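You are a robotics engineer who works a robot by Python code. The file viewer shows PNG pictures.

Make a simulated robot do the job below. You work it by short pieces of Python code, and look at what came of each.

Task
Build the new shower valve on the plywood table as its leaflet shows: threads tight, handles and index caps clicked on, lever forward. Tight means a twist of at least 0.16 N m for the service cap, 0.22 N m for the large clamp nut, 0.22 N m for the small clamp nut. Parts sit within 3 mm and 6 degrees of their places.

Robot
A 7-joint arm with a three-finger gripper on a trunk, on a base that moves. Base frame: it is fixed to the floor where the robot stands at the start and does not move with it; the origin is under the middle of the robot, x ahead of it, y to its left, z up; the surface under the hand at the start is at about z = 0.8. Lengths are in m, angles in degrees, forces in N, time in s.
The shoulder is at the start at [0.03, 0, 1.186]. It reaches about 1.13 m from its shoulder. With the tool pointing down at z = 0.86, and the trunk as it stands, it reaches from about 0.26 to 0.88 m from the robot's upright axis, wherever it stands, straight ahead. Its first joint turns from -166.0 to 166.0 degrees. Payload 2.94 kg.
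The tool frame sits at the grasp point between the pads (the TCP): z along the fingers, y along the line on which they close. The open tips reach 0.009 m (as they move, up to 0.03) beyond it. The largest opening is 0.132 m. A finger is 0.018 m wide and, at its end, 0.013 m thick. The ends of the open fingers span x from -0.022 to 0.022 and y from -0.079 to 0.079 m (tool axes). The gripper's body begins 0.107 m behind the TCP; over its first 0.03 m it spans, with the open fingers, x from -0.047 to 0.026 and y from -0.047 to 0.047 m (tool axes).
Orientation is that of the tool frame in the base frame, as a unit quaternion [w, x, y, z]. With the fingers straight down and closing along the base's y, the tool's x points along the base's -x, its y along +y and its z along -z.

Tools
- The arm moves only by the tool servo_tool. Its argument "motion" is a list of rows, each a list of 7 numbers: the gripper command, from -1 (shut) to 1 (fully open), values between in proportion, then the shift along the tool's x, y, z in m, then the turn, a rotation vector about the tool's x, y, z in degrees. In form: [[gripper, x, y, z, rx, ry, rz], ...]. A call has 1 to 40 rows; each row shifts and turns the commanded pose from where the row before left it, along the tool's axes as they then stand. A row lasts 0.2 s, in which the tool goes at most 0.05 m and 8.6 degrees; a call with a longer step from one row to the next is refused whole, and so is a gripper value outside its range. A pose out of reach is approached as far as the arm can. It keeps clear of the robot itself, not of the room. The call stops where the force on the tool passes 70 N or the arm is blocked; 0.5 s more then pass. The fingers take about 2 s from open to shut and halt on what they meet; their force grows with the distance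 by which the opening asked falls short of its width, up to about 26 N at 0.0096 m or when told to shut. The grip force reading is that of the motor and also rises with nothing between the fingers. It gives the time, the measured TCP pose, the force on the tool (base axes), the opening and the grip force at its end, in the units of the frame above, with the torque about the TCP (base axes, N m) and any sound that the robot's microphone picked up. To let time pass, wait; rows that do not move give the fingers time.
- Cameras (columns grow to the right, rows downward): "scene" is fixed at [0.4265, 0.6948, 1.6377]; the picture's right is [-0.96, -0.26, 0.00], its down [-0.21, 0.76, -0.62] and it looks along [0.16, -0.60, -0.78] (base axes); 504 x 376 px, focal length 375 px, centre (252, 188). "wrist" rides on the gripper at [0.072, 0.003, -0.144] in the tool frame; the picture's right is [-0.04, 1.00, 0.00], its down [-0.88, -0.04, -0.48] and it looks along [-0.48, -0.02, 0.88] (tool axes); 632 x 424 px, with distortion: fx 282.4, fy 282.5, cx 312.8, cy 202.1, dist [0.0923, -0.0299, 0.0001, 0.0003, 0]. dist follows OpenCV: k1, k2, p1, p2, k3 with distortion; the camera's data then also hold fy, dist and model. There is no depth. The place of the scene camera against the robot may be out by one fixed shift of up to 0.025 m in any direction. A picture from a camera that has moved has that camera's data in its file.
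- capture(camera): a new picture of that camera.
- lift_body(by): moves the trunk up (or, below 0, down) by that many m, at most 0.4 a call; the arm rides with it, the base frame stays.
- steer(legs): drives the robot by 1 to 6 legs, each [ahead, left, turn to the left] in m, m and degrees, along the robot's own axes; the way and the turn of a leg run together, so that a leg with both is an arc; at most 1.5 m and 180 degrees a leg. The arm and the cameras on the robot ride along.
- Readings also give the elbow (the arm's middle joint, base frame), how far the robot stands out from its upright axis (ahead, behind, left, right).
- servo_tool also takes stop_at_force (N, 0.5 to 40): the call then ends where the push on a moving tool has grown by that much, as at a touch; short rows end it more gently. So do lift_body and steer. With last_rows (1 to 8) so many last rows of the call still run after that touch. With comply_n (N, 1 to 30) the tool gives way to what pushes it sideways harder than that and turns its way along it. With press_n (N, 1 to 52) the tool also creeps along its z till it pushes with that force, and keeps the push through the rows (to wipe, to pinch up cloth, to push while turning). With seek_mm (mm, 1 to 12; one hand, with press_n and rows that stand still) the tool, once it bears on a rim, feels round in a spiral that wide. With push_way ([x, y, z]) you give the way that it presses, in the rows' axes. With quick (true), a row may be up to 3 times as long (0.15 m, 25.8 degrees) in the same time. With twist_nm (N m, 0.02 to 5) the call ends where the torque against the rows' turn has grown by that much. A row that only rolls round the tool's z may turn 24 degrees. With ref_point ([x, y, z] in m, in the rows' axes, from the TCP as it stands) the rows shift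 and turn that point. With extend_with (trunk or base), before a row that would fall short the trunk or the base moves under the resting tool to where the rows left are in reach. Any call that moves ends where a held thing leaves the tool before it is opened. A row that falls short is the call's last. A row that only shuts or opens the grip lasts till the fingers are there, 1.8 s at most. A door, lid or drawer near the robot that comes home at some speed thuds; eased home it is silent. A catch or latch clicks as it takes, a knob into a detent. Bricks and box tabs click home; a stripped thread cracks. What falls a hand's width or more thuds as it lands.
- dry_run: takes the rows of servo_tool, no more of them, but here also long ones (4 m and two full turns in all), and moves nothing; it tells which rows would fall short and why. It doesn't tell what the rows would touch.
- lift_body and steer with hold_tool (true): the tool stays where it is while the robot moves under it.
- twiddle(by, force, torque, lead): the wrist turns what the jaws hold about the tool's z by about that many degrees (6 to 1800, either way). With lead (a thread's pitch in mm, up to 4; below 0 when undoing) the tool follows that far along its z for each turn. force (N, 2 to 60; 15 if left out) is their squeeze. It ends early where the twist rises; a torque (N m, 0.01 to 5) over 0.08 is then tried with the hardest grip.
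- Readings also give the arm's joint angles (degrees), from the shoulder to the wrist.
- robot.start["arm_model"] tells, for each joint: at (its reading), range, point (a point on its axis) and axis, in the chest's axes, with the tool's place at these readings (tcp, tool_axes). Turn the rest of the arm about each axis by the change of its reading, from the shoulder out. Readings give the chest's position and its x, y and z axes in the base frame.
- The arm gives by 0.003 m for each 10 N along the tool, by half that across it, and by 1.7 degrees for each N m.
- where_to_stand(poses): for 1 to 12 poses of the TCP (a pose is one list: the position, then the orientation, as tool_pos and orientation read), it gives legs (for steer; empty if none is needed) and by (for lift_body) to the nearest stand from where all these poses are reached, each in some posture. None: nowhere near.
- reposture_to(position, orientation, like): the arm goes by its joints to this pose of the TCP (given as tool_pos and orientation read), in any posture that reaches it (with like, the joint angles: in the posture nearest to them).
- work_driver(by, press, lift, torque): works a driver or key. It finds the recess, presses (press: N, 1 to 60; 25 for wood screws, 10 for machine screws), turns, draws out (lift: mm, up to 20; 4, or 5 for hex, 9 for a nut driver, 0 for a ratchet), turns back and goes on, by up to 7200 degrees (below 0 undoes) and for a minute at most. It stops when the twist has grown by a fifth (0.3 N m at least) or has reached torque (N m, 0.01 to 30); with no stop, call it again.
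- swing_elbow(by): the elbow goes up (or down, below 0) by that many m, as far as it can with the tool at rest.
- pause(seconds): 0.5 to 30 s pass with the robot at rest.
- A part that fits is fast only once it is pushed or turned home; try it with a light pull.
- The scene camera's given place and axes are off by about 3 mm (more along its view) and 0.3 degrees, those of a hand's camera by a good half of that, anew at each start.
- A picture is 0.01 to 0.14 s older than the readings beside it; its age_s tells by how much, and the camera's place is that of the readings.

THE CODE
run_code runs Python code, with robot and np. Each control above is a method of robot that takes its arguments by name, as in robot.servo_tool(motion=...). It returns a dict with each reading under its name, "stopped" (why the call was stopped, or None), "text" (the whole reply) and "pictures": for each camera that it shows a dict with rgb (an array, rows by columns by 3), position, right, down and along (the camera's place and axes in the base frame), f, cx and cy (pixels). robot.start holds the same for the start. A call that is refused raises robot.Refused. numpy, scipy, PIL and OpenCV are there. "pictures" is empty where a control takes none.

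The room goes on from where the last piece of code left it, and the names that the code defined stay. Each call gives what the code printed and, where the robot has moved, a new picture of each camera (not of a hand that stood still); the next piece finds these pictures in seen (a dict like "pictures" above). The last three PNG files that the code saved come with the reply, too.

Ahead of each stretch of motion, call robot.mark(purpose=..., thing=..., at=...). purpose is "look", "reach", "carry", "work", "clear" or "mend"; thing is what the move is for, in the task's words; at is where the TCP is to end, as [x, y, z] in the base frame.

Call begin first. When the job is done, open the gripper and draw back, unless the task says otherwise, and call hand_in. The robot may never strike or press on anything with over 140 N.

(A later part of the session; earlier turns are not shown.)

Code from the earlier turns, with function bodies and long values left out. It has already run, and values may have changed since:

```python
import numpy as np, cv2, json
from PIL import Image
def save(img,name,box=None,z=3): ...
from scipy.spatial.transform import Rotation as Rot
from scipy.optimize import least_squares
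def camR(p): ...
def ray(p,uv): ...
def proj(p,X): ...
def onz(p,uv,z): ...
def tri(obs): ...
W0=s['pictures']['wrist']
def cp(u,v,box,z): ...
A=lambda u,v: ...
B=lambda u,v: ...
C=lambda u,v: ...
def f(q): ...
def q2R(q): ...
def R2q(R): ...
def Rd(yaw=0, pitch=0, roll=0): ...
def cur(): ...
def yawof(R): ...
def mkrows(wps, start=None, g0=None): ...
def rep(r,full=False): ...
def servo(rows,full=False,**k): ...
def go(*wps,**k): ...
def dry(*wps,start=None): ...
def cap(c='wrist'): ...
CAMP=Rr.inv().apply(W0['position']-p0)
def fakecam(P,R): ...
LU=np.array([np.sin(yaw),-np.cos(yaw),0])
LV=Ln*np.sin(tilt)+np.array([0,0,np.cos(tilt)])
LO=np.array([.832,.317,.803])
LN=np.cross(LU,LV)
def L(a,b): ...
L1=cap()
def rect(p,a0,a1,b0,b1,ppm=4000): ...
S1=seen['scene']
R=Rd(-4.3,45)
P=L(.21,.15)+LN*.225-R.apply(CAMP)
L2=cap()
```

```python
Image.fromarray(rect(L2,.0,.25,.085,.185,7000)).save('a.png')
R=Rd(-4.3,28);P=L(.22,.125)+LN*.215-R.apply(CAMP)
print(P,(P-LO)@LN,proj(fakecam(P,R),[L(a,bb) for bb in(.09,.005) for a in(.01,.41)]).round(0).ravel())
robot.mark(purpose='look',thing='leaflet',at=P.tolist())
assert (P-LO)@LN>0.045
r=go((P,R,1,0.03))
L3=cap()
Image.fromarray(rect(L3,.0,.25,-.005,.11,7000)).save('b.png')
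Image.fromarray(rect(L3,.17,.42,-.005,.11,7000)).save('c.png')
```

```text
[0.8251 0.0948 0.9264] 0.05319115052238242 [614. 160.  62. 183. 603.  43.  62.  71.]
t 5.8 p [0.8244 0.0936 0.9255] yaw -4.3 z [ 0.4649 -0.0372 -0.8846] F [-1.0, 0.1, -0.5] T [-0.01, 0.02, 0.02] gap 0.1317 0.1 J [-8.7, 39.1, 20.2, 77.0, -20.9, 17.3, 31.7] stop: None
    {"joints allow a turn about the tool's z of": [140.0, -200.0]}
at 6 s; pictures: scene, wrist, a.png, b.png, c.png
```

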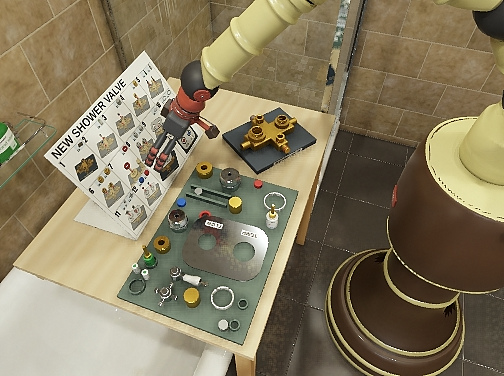

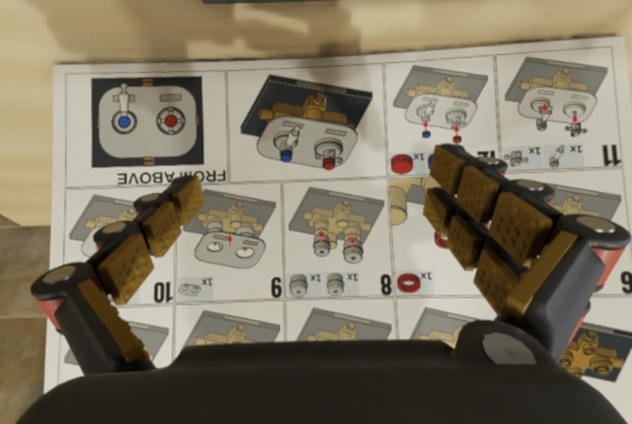

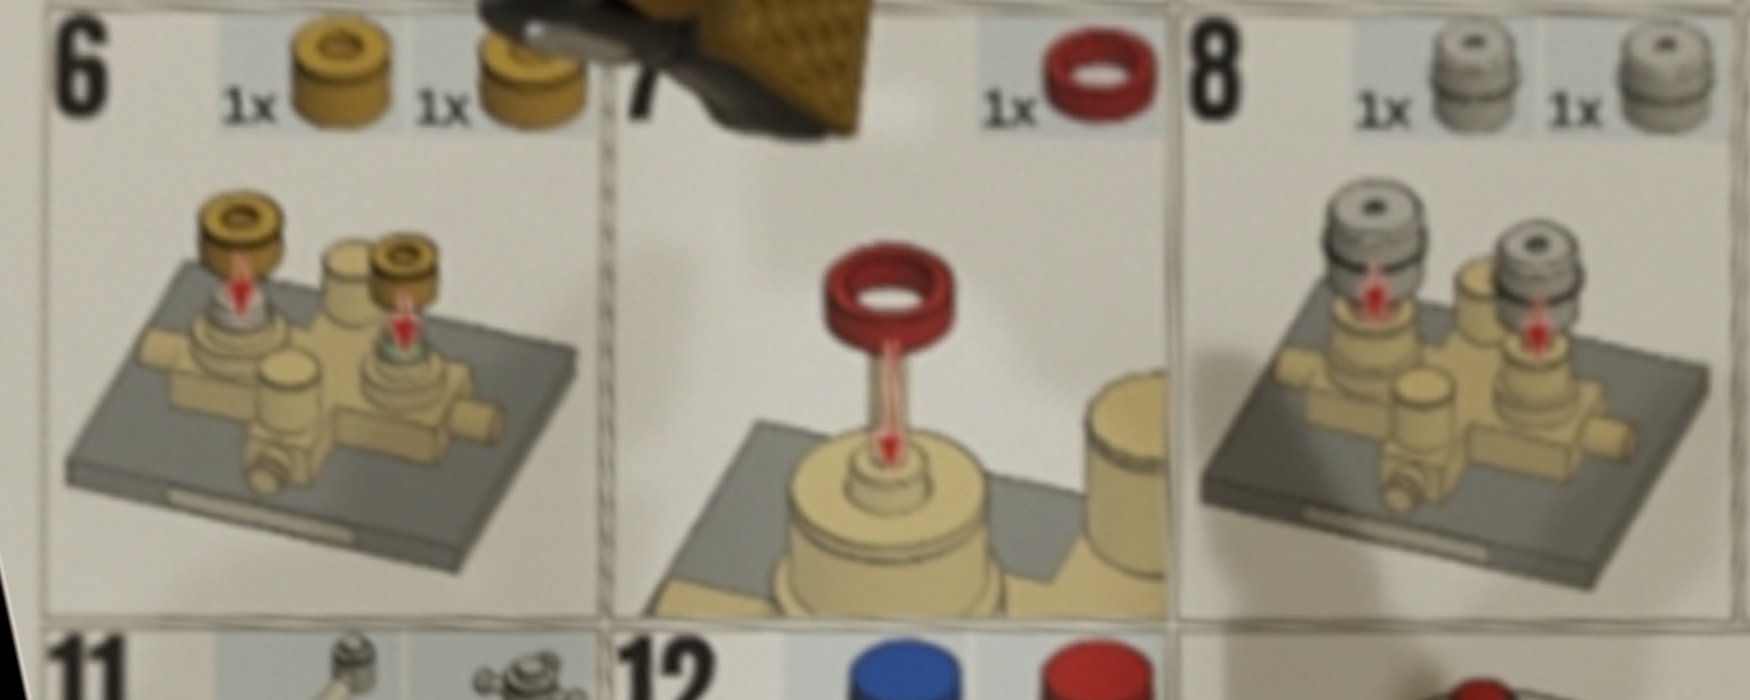

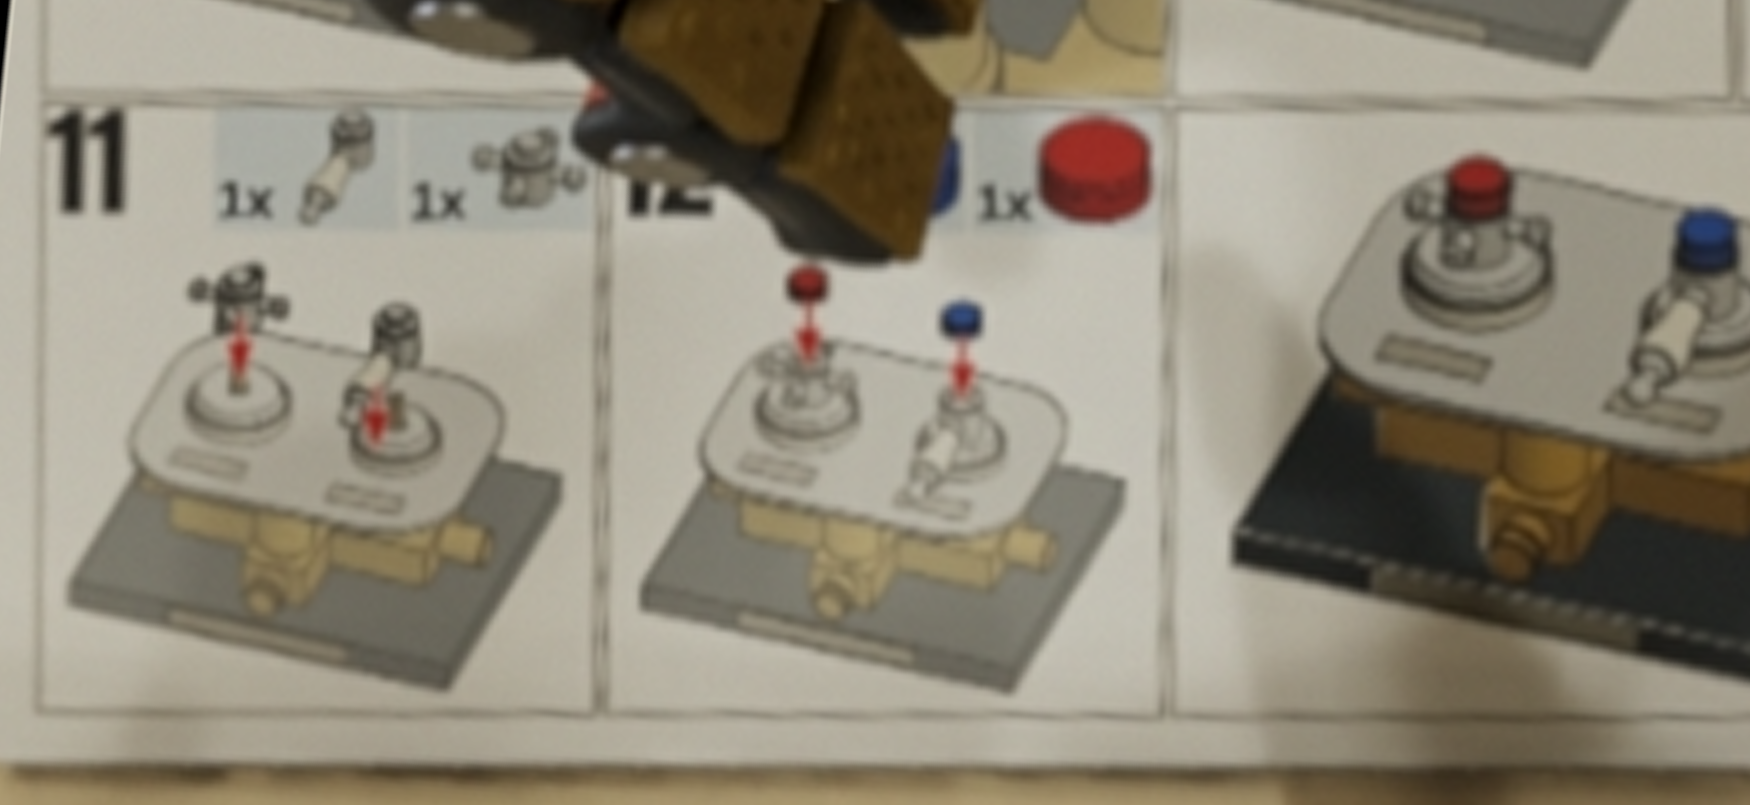

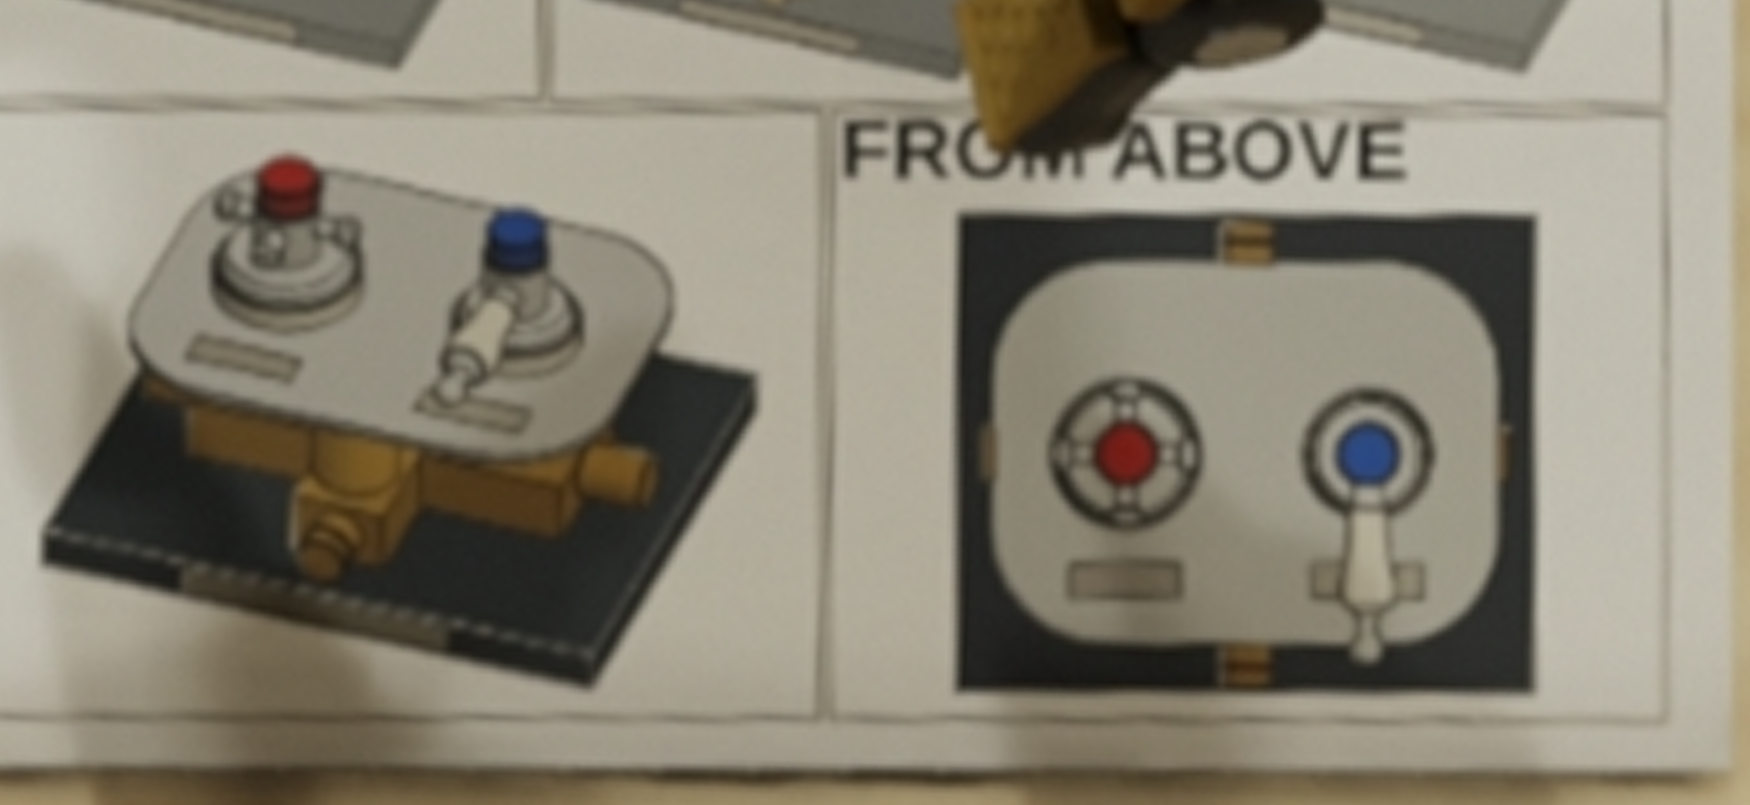

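```python
print(r.keys())
rr=robot.capture(camera='wrist');print(rr['text']);print({k:v for k,v in rr['pictures']['wrist'].items() if k!='rgb'})
for Lp,P,q in[(L1,[0.8712,0.1024,1.069],[0.438, 0.036, 0.898, -0.015]),(L3,r['tool_pos'],r['orientation'])]:
    R=q2R(q);print(R.inv().apply(Lp['position']-np.array(P)),np.array([R.inv().apply(Lp[k]) for k in('right','down','along')]))
ims=[robot.capture(camera='scene')['pictures']['scene']['rgb'].astype(float) for i in range(4)]
print(np.abs(ims[0]-ims[1]).mean())
S2=dict(S1);S2['rgb']=np.mean(ims,0).round().astype(np.uint8)
save(S2['rgb'],'a.png',(215,100,325,180),12)
save(S2['rgb'],'b.png',(110,225,260,345),10)
save(S2['rgb'],'c.png',(155,155,305,245),10)
```

```text
dict_keys(['stopped', 'text', 't', 'tool_pos', 'orientation', 'wrist_force', 'ft_torque', 'finger_gap', 'grasp_force', 'joint angles', 'elbow', "joints allow a turn about the tool's z of", 'trunk travel left (down, up)', 'robot x, y, heading', 'stands out', 'chest position', 'chest axes', 'pictures'])
taken
{'position': array([0.6933, 0.1072, 1.0198]), 'right': array([0.1149, 0.9932, 0.021 ]), 'down': array([ 0.5509, -0.0813,  0.8306]), 'along': array([ 0.8266, -0.0838, -0.5565]), 'f': 282.4, 'cx': 312.8, 'cy': 202.1, 'fy': 282.5, 'dist': array([ 0.0923, -0.0299,  0.0001,  0.0003,  0.    ]), 'model': 'radial', 'age_s': 0.032}
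[ 0.0722  0.0018 -0.1444] [[-0.0448  0.999  -0.0026]
 [-0.8786 -0.0407 -0.4757]
 [-0.4754 -0.0191  0.8796]]
[ 0.0726  0.0034 -0.1449] [[-0.0446  0.999  -0.0021]
 [-0.8787 -0.0402 -0.4756]
 [-0.4752 -0.0193  0.8797]]
0.8352805217831814
at 6 s; pictures: a.png, b.png, c.png
```

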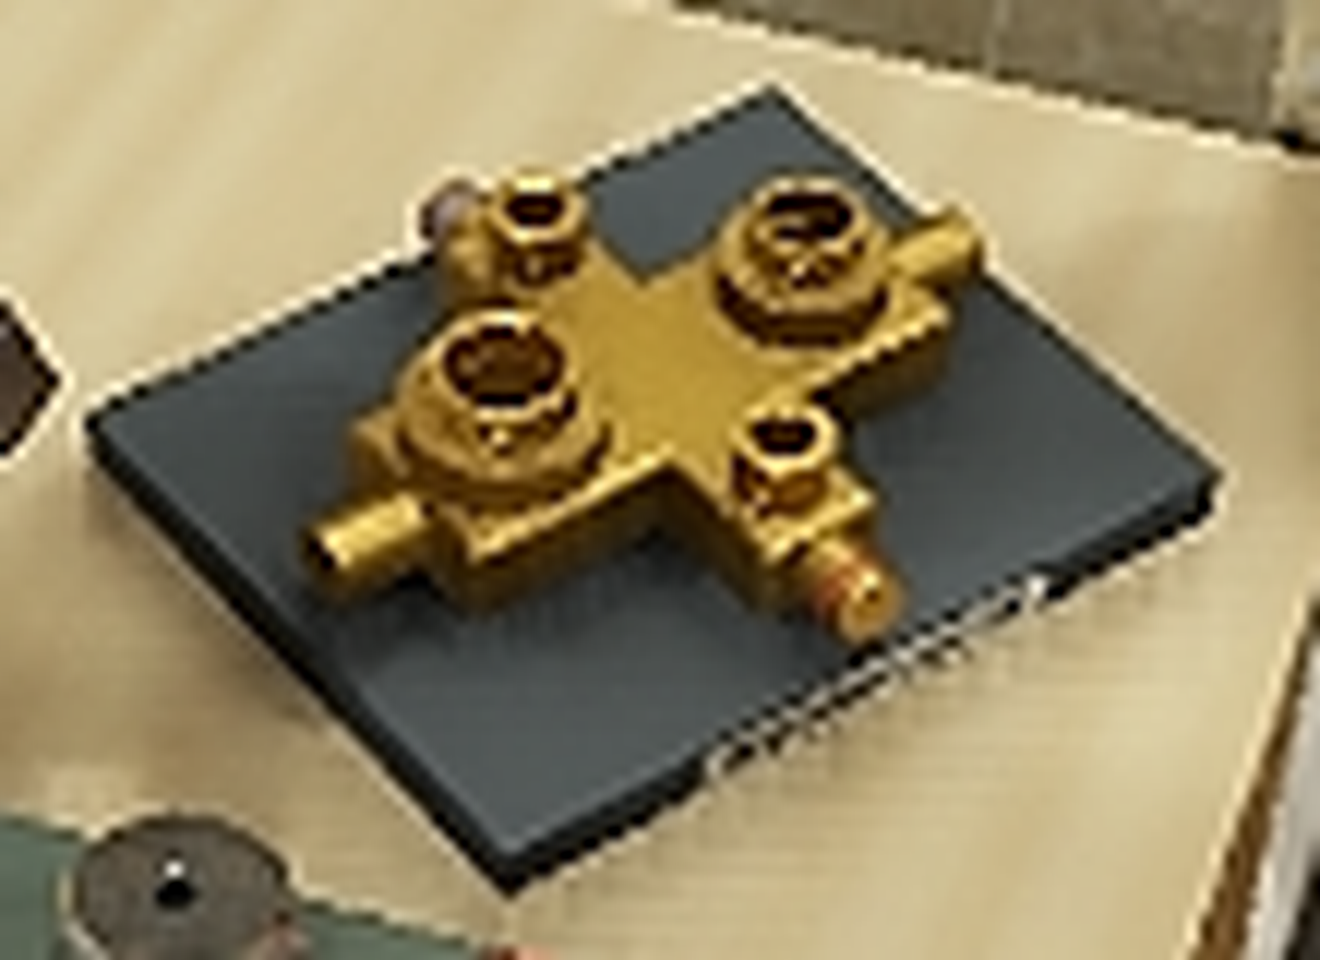

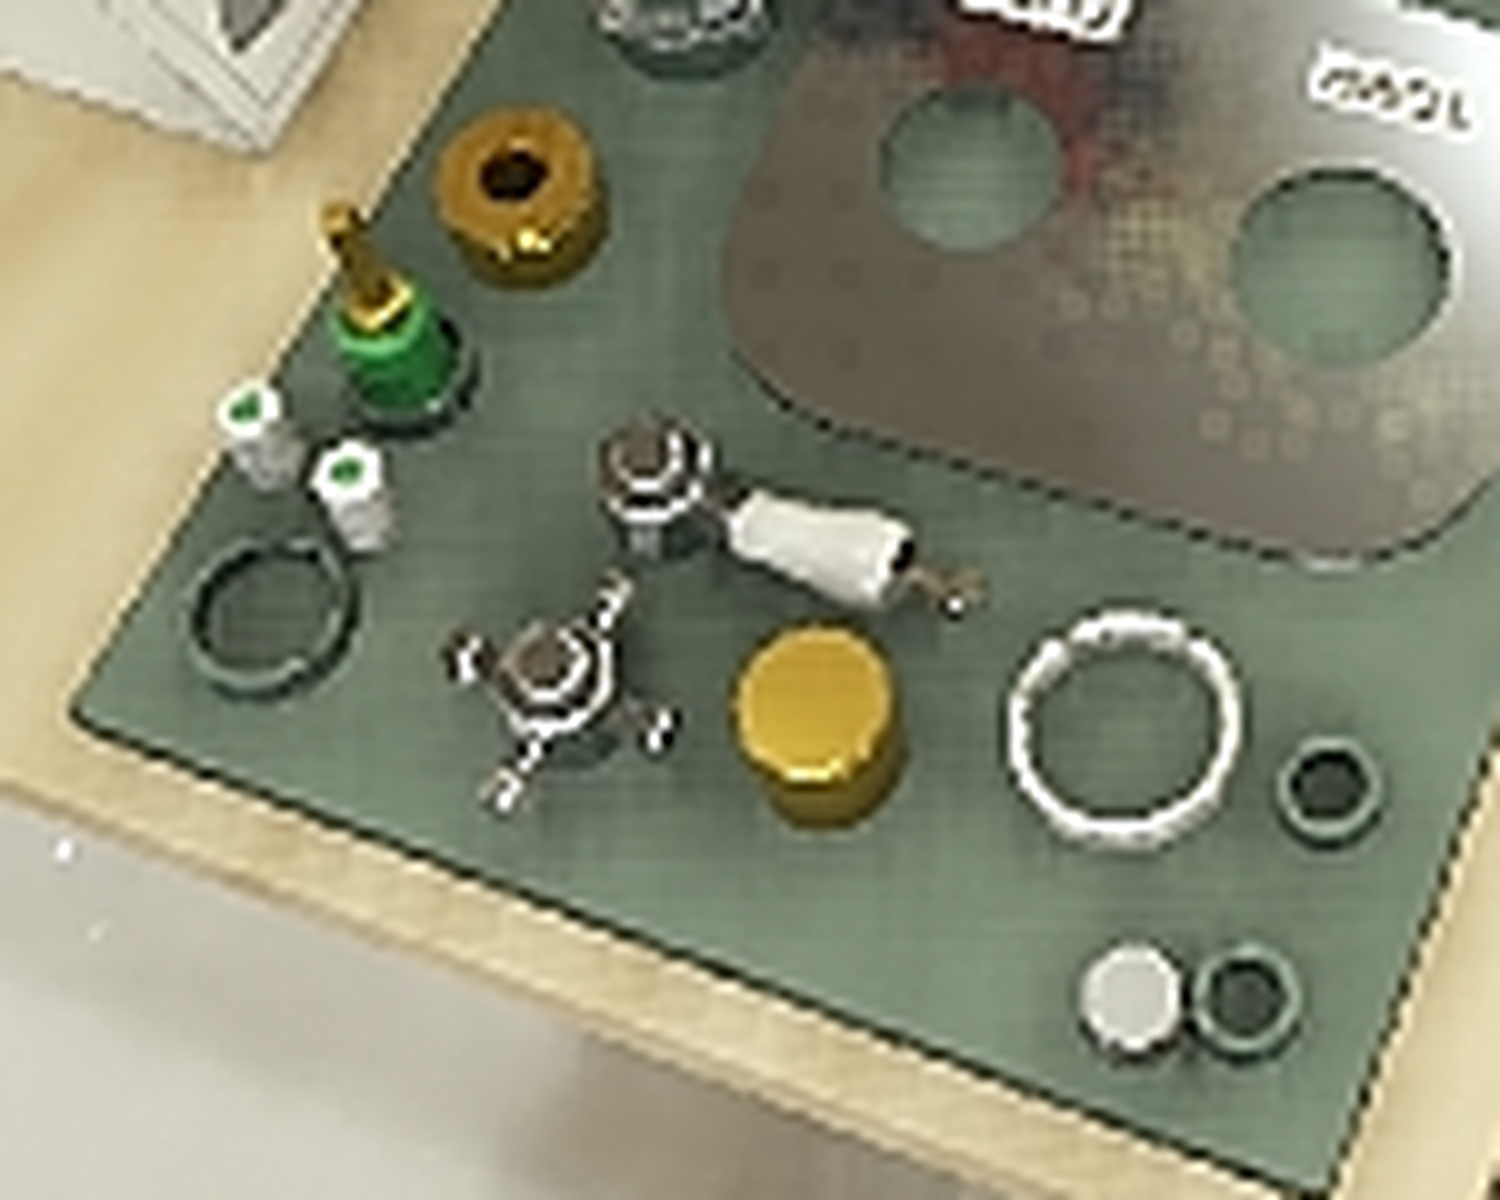

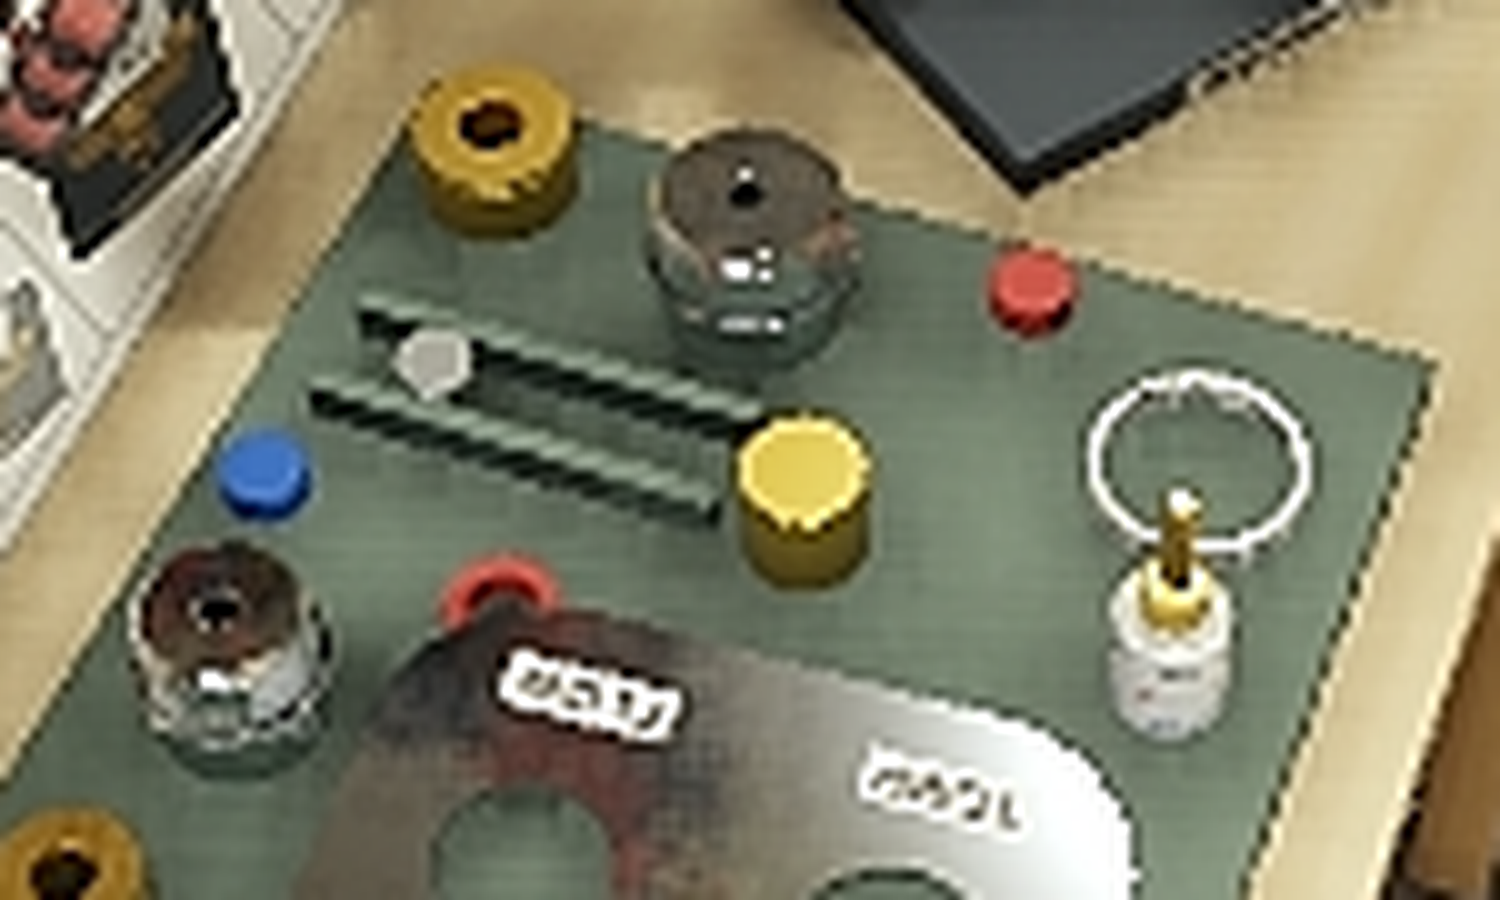

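```python
CAMP0=CAMP.copy()
CAMP=np.array([0.0725,0.0027,-0.1444]);CAMR=np.array([[-0.0447,0.999,-0.0023],[-0.8787,-0.0404,-0.4757],[-0.4753,-0.0192,0.8797]])
U,_,Vt=np.linalg.svd(CAMR);CAMR=U@Vt
def toolfromcam(p):
    M=camR(p).T@CAMR;R=Rot.from_matrix(M);return p['position']-R.apply(CAMP),R
reads=[[0.4737,0.1581,1.118],[0.8712,0.1024,1.069],[0.8524,0.0988,0.997],[0.8244,0.0936,0.9255]]
tg=[None,L(.21,.205)+LN*.235-Rd(-4.3,52).apply(CAMP0),L(.21,.15)+LN*.225-Rd(-4.3,45).apply(CAMP0),L(.22,.125)+LN*.215-Rd(-4.3,28).apply(CAMP0)]
tc=[toolfromcam(p)[0] for p in(W0,L1,L2,L3)]
for i in range(4):
    print(np.array(reads[i]),tc[i],(tc[i]-reads[i])*1000)
    if i: 
        d=tg[i]-reads[i-1];print('   read err',(np.array(reads[i])-reads[i-1]-d)*1000,'cam err',(tc[i]-tc[i-1]-d)*1000)
print(seen['wrist']['position'],L3['position'])
```

```text
[0.4737 0.1581 1.118 ] [0.4719 0.1575 1.1179] [-1.8309 -0.6003 -0.0597]
[0.8712 0.1024 1.069 ] [0.8713 0.1016 1.0692] [ 0.1448 -0.8493  0.2039]
   read err [-3.2504  1.302   1.0797] cam err [-1.2748  1.0529  1.3433]
[0.8524 0.0988 0.997 ] [0.8527 0.0998 0.9969] [ 0.2646  0.9923 -0.1146]
   read err [ 1.5819 -4.075   0.929 ] cam err [ 1.7017 -2.2334  0.6105]
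[0.8244 0.0936 0.9255] [0.8242 0.0943 0.9259] [-0.2391  0.6615  0.3696]
   read err [-0.7169 -1.1792 -0.8531] cam err [-1.2206 -1.51   -0.3689]
[0.6933 0.1072 1.0198] [0.6933 0.1072 1.0198]
at 6 s; pictures: none, as the robot has not moved
```

```python
robot.mark(purpose='reach',thing='check valve',at=[0.74,0.38,0.97])
r=go(([0.76,0.10,0.985],Rd(-2,12),1,0.04),([0.66,0.14,1.02],Rd(0,0),1,0.04))
V1=cap()
r=go(([0.68,0.36,1.0],Rd(0,0),1,0.04))
V2=cap()
save(V1['rgb'],'a.png',(0,0,632,340),2.8)
save(V2['rgb'],'b.png',(0,0,632,340),2.8)
```

```text
t 7.5 p [0.6597 0.1413 1.0204] yaw 0.1 z [ 0.008  0.    -1.   ] F [0.6, -0.4, -0.6] T [-0.01, 0.03, 0.02] gap 0.1317 0.1 J [-12.5, 28.4, 14.4, 85.9, 0.1, 50.6, 12.3] stop: None
    {"joints allow a turn about the tool's z of": [160.0, -180.0]}
t 9.2 p [0.6802 0.3607 0.9993] yaw -0.1 z [-0.004  0.002 -1.   ] F [-0.1, -1.1, 0.5] T [0.02, 0.03, -0.01] gap 0.1317 0.1 J [-28.9, 43.7, 9.8, 66.8, 0.3, 59.3, 28.8] stop: None
    {"joints allow a turn about the tool's z of": [140.0, -200.0]}
at 9 s; pictures: scene, wrist, a.png, b.png
```

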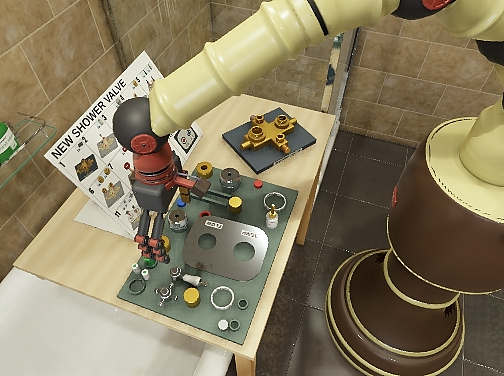

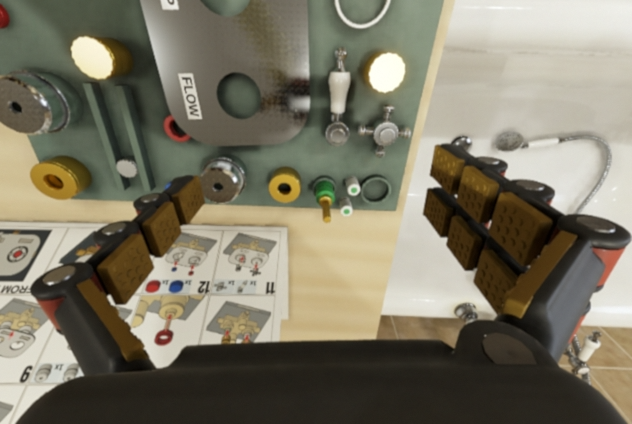

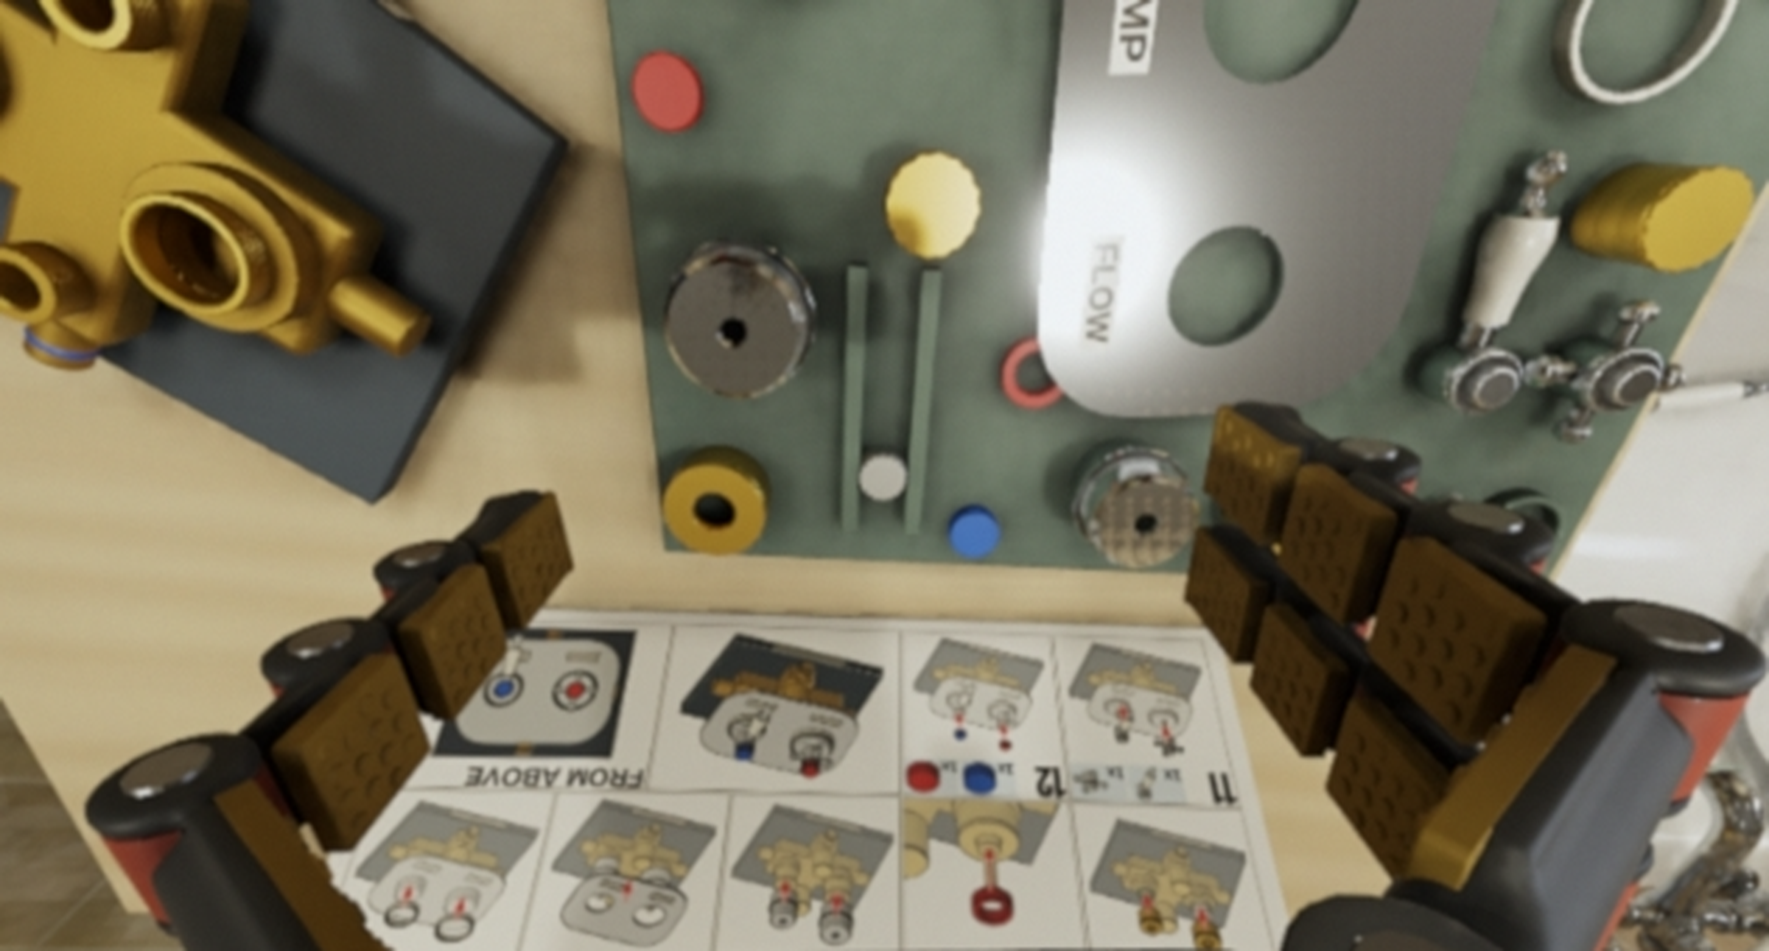

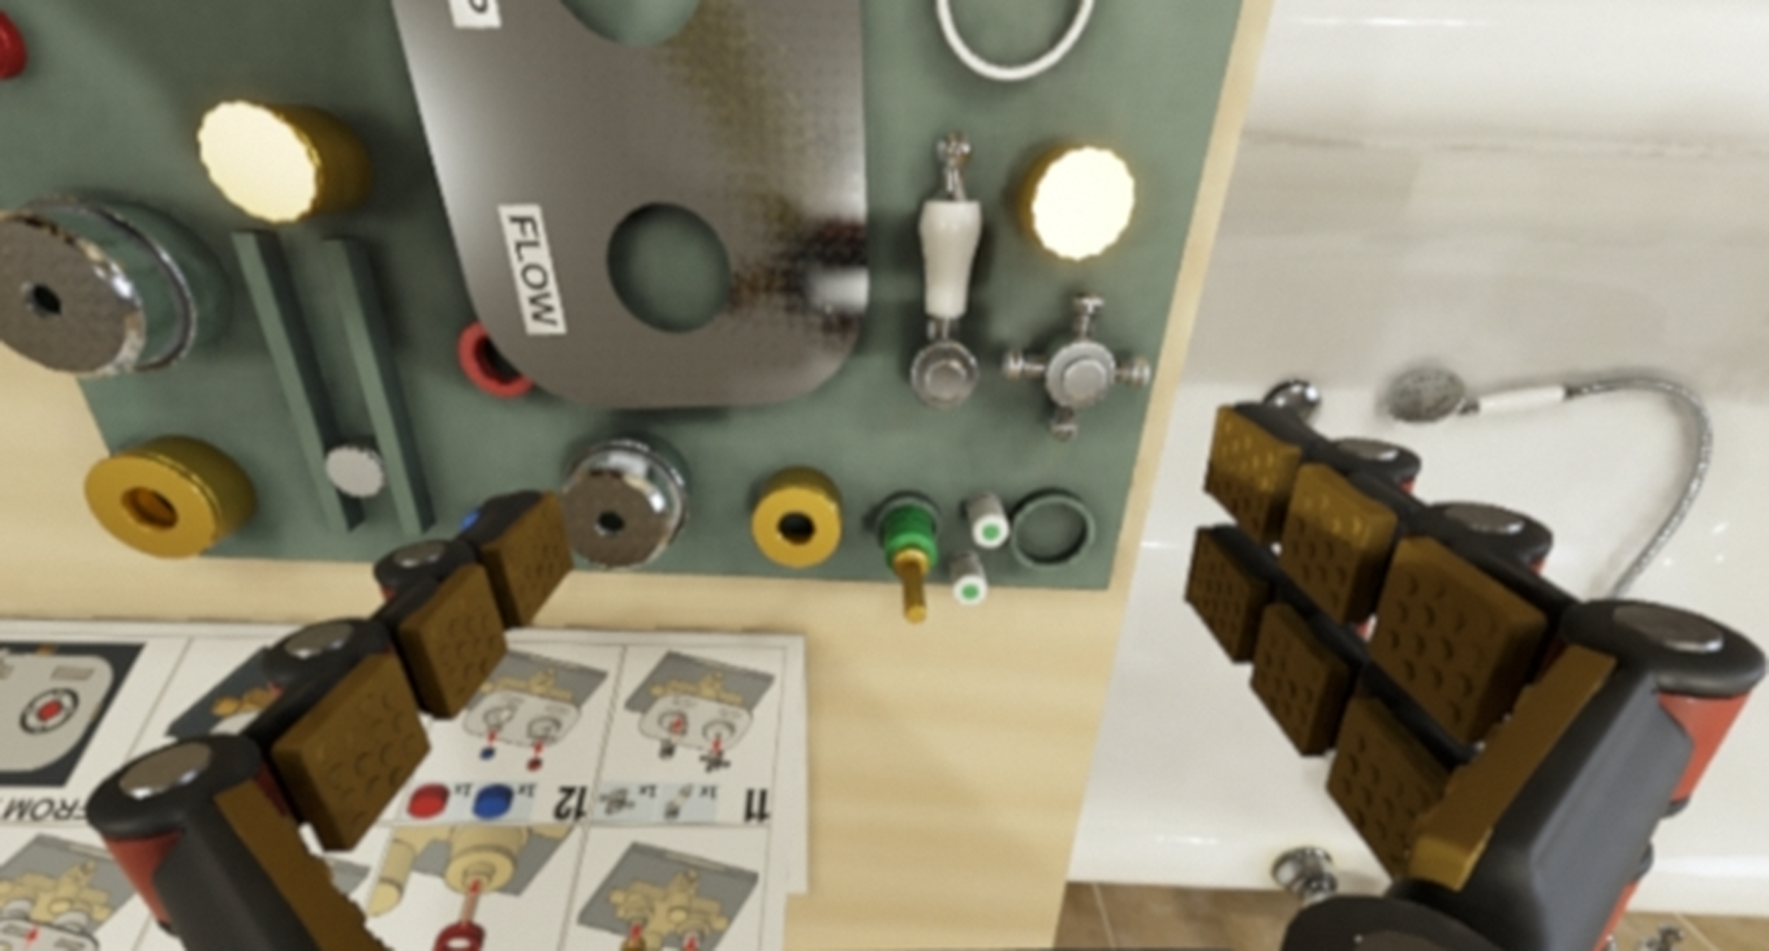

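```python
D=lambda u,v:cp(u,v,(0,0),2.8)
SB=lambda u,v:cp(u,v,(110,225),10);SC=lambda u,v:cp(u,v,(155,155),10);SA=lambda u,v:cp(u,v,(215,100),12)
F={'red':{'W0':C(668,331),'V1':D(665,92),'S':SC(1032,280)},
'blue':{'W0':C(880,586),'V1':D(974,535),'S':SC(263,462)},
'capA':{'W0':C(841,402),'V1':D(933,205),'V2':D(257,161),'S':SC(803,468)},
'capB':{'V1':D(1686,218),'V2':D(1082,203),'S':SB(815,700)},
'nutL':{'W0':C(690,576),'V1':D(714,509),'V2':D(149,507),'S':SC(490,125)},
'nutS':{'W0':C(1100,589),'V2':D(796,526),'S':SB(512,175)},
'slL':{'W0':C(706,483),'V1':D(733,332),'V2':D(42,297),'S':SC(746,188)},
'slS':{'W0':C(996,596),'V1':D(1146,524),'V2':D(610,522),'S':SC(217,608)},
'strA':{'W0':C(812,550),'V1':D(883,477),'V2':D(353,471),'S':SC(434,360)},
'strB':{'W0':C(1440,255),'S':SB(1132,997)},
'cvA':{'W0':C(1238,596),'V2':D(990,532),'S':SB(347,471)},
'cvB':{'W0':C(1217,630),'V2':D(970,592),'S':SB(247,408)},
'holeF':{'W0':C(1046,437),'V1':D(1225,286),'V2':D(670,267),'S':SB(972,168)},
'holeT':{'W0':C(1063,278),'S':SB(1342,268)},
'lever':{'V1':D(1497,384),'V2':D(944,378),'S':SB(643,452)},
'cross':{'V1':D(1640,383),'V2':D(1083,378),'S':SB(545,658)},
'stemG':{'W0':C(1215,665),'V2':D(915,612),'S':SB(338,215)},
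'stemW':{'W0':C(882,246),'S':SC(1181,500)},
'base1':{'W0':C(597,348),'V1':D(567,146),'S':SA(508,865)},
'base2':{'W0':C(443,568),'V1':D(374,502),'S':SA(86,418)},
'base3':{'W0':C(160,88),'S':SA(1222,472)},
'base4':{'W0':C(50,371),'S':SA(772,86)},
'portL':{'V1':D(186,253),'S':SA(503,365)},
'portS':{'W0':C(168,350),'S':SA(806,218)},
'portF':{'W0':C(322,319),'S':SA(782,435)},
'portB':{'W0':C(245,464),'V1':D(14,285),'S':SA(533,207)},
'matc':{'V2':D(1108,588),'S':SB(72,708)},
'mat1':{'W0':C(622,110),'S':SC(1438,358)},
'ringA':{'W0':C(745,220),'S':SC(1198,461)},
'ringB':{'V2':D(1015,5),'S':SB(1126,730)},
}
CAMS={'W0':W0,'V1':V1,'V2':V2,'S':S2}
def adj(p,q):
    d=dict(p);Rq=Rot.from_rotvec(np.radians(q[3:6]));d['position']=np.array(p['position'])+q[:3]/1000
    for k in('right','down','along'): d[k]=Rq.apply(p[k])
    return d
def ba(F,CAMS,skip=('ringB',)):
    names=[n for n in F if n not in skip];cn=list(CAMS)
    X0=np.array([tri([(CAMS[c],uv) for c,uv in F[n].items()])[0] for n in names])
    def f(x):
        cq=x[:6*len(cn)].reshape(-1,6);X=x[6*len(cn):].reshape(-1,3);cs={c:adj(CAMS[c],q) for c,q in zip(cn,cq)};res=[]
        for n,P in zip(names,X):
            for c,uv in F[n].items(): res+=list((proj(cs[c],P)[0]-uv)/0.4)
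        for c,q in zip(cn,cq): res+=list(q/([15,15,15,.3,.3,.3] if c=='S' else [1,1,1,.2,.2,.2]))
        return np.array(res)
    o=least_squares(f,np.r_[np.zeros(6*len(cn)),X0.ravel()],loss='soft_l1',x_scale='jac')
    cq=o.x[:6*len(cn)].reshape(-1,6);cs={c:adj(CAMS[c],q) for c,q in zip(cn,cq)}
    for c,q in zip(cn,cq): print(c,q.round(2))
    out={}
    for n in F:
        X,e=tri([(cs[c],uv) for c,uv in F[n].items()]);out[n]=X;print(n,X,e)
    return out,cs,dict(zip(cn,cq))
PT,CS,CQ=ba(F,CAMS)
```

```text
W0 [ 0.08  0.25  0.44  0.01 -0.08  0.11]
V1 [-0.18 -0.05 -0.35  0.11  0.05 -0.04]
V2 [ 0.13 -0.26 -0.04 -0.04 -0.03  0.1 ]
S [-6.79 18.12 -6.85 -0.04  0.03 -0.29]
red [0.5739 0.0689 0.8219] [0.19, 0.45, 0.1]
blue [0.7566 0.1851 0.8242] [0.27, 0.27, 0.09]
capA [0.6115 0.1638 0.8447] [0.57, 0.55, 0.8, 0.09]
capB [0.6324 0.4312 0.8444] [0.59, 0.76, 0.23]
nutL [0.7332 0.0652 0.8364] [0.07, 0.42, 0.18, 0.2]
nutS [0.7521 0.3225 0.8372] [0.18, 0.3, 0.03]
slL [0.6501 0.0875 0.859 ] [0.7, 0.63, 1.08, 0.07]
slS [0.7367 0.2531 0.8597] [0.26, 0.27, 0.3, 0.18]
strA [0.7237 0.1423 0.8272] [0.17, 0.2, 0.33, 0.08]
strB [0.5484 0.4692 0.828 ] [0.11, 0.06]
cvA [0.7567 0.4052 0.8404] [0.36, 0.11, 0.31]
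cvB [0.7852 0.3971 0.8404] [0.23, 0.44, 0.04]
holeF [0.6493 0.2839 0.8228] [0.19, 0.25, 0.28, 0.12]
holeT [0.5537 0.2855 0.8192] [0.05, 0.06]
lever [0.6895 0.3857 0.8454] [0.52, 0.62, 0.5]
cross [0.6916 0.4376 0.8465] [0.38, 0.51, 0.3]
stemG [0.7616 0.3704 0.8944] [0.21, 0.45, 0.12]
stemW [0.5087 0.1838 0.8943] [0.34, 0.16]
base1 [0.5882 0.0251 0.813 ] [1.04, 2.17, 0.55]
base2 [ 0.7324 -0.0951  0.8173] [0.6, 0.45, 0.24]
base3 [ 0.4447 -0.1553  0.8136] [1.07, 0.44]
base4 [ 0.5883 -0.2714  0.8167] [0.02, 0.04]
portL [ 0.6185 -0.0876  0.869 ] [0.44, 0.14]
portS [ 0.5591 -0.1664  0.8634] [0.12, 0.05]
portF [ 0.5487 -0.0938  0.8561] [0.36, 0.21]
portB [ 0.6288 -0.1588  0.8577] [0.24, 0.52, 0.15]
matc [0.8018 0.4653 0.8145] [0.19, 0.12]
mat1 [0.4602 0.0603 0.8137] [0.05, 0.02]
ringA [0.5152 0.1168 0.8197] [0.36, 0.23]
ringB [0.5726 0.4096 0.8135] [3.67, 1.29]
at 9 s; pictures: none, as the robot has not moved
```

```python
def G(gap): return float(np.clip(2*gap/0.132-1,-1,1))
robot.mark(purpose='reach',thing='check valve',at=[0.775,0.40,0.955])
r=go(([0.775,0.40,0.955],Rd(-15,0),G(0.024),0.012))
V3=cap();S3=cap('scene')
save(V3['rgb'],'a.png',(160,0,480,340),4)
save(S3['rgb'],'b.png',(70,150,200,300),8)
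```

```text
t 11.7 p [0.7786 0.3993 0.9557] yaw -15.2 z [-0.0005 -0.004  -1.    ] F [0.0, -0.5, 0.4] T [0.0, -0.04, 0.0] gap 0.024 0.1 J [-28.1, 68.3, 0.3, 38.3, -0.1, 72.8, 43.4] stop: None
    {"joints allow a turn about the tool's z of": [130.0, -210.0]}
at 12 s; pictures: scene, wrist, a.png, b.png
```

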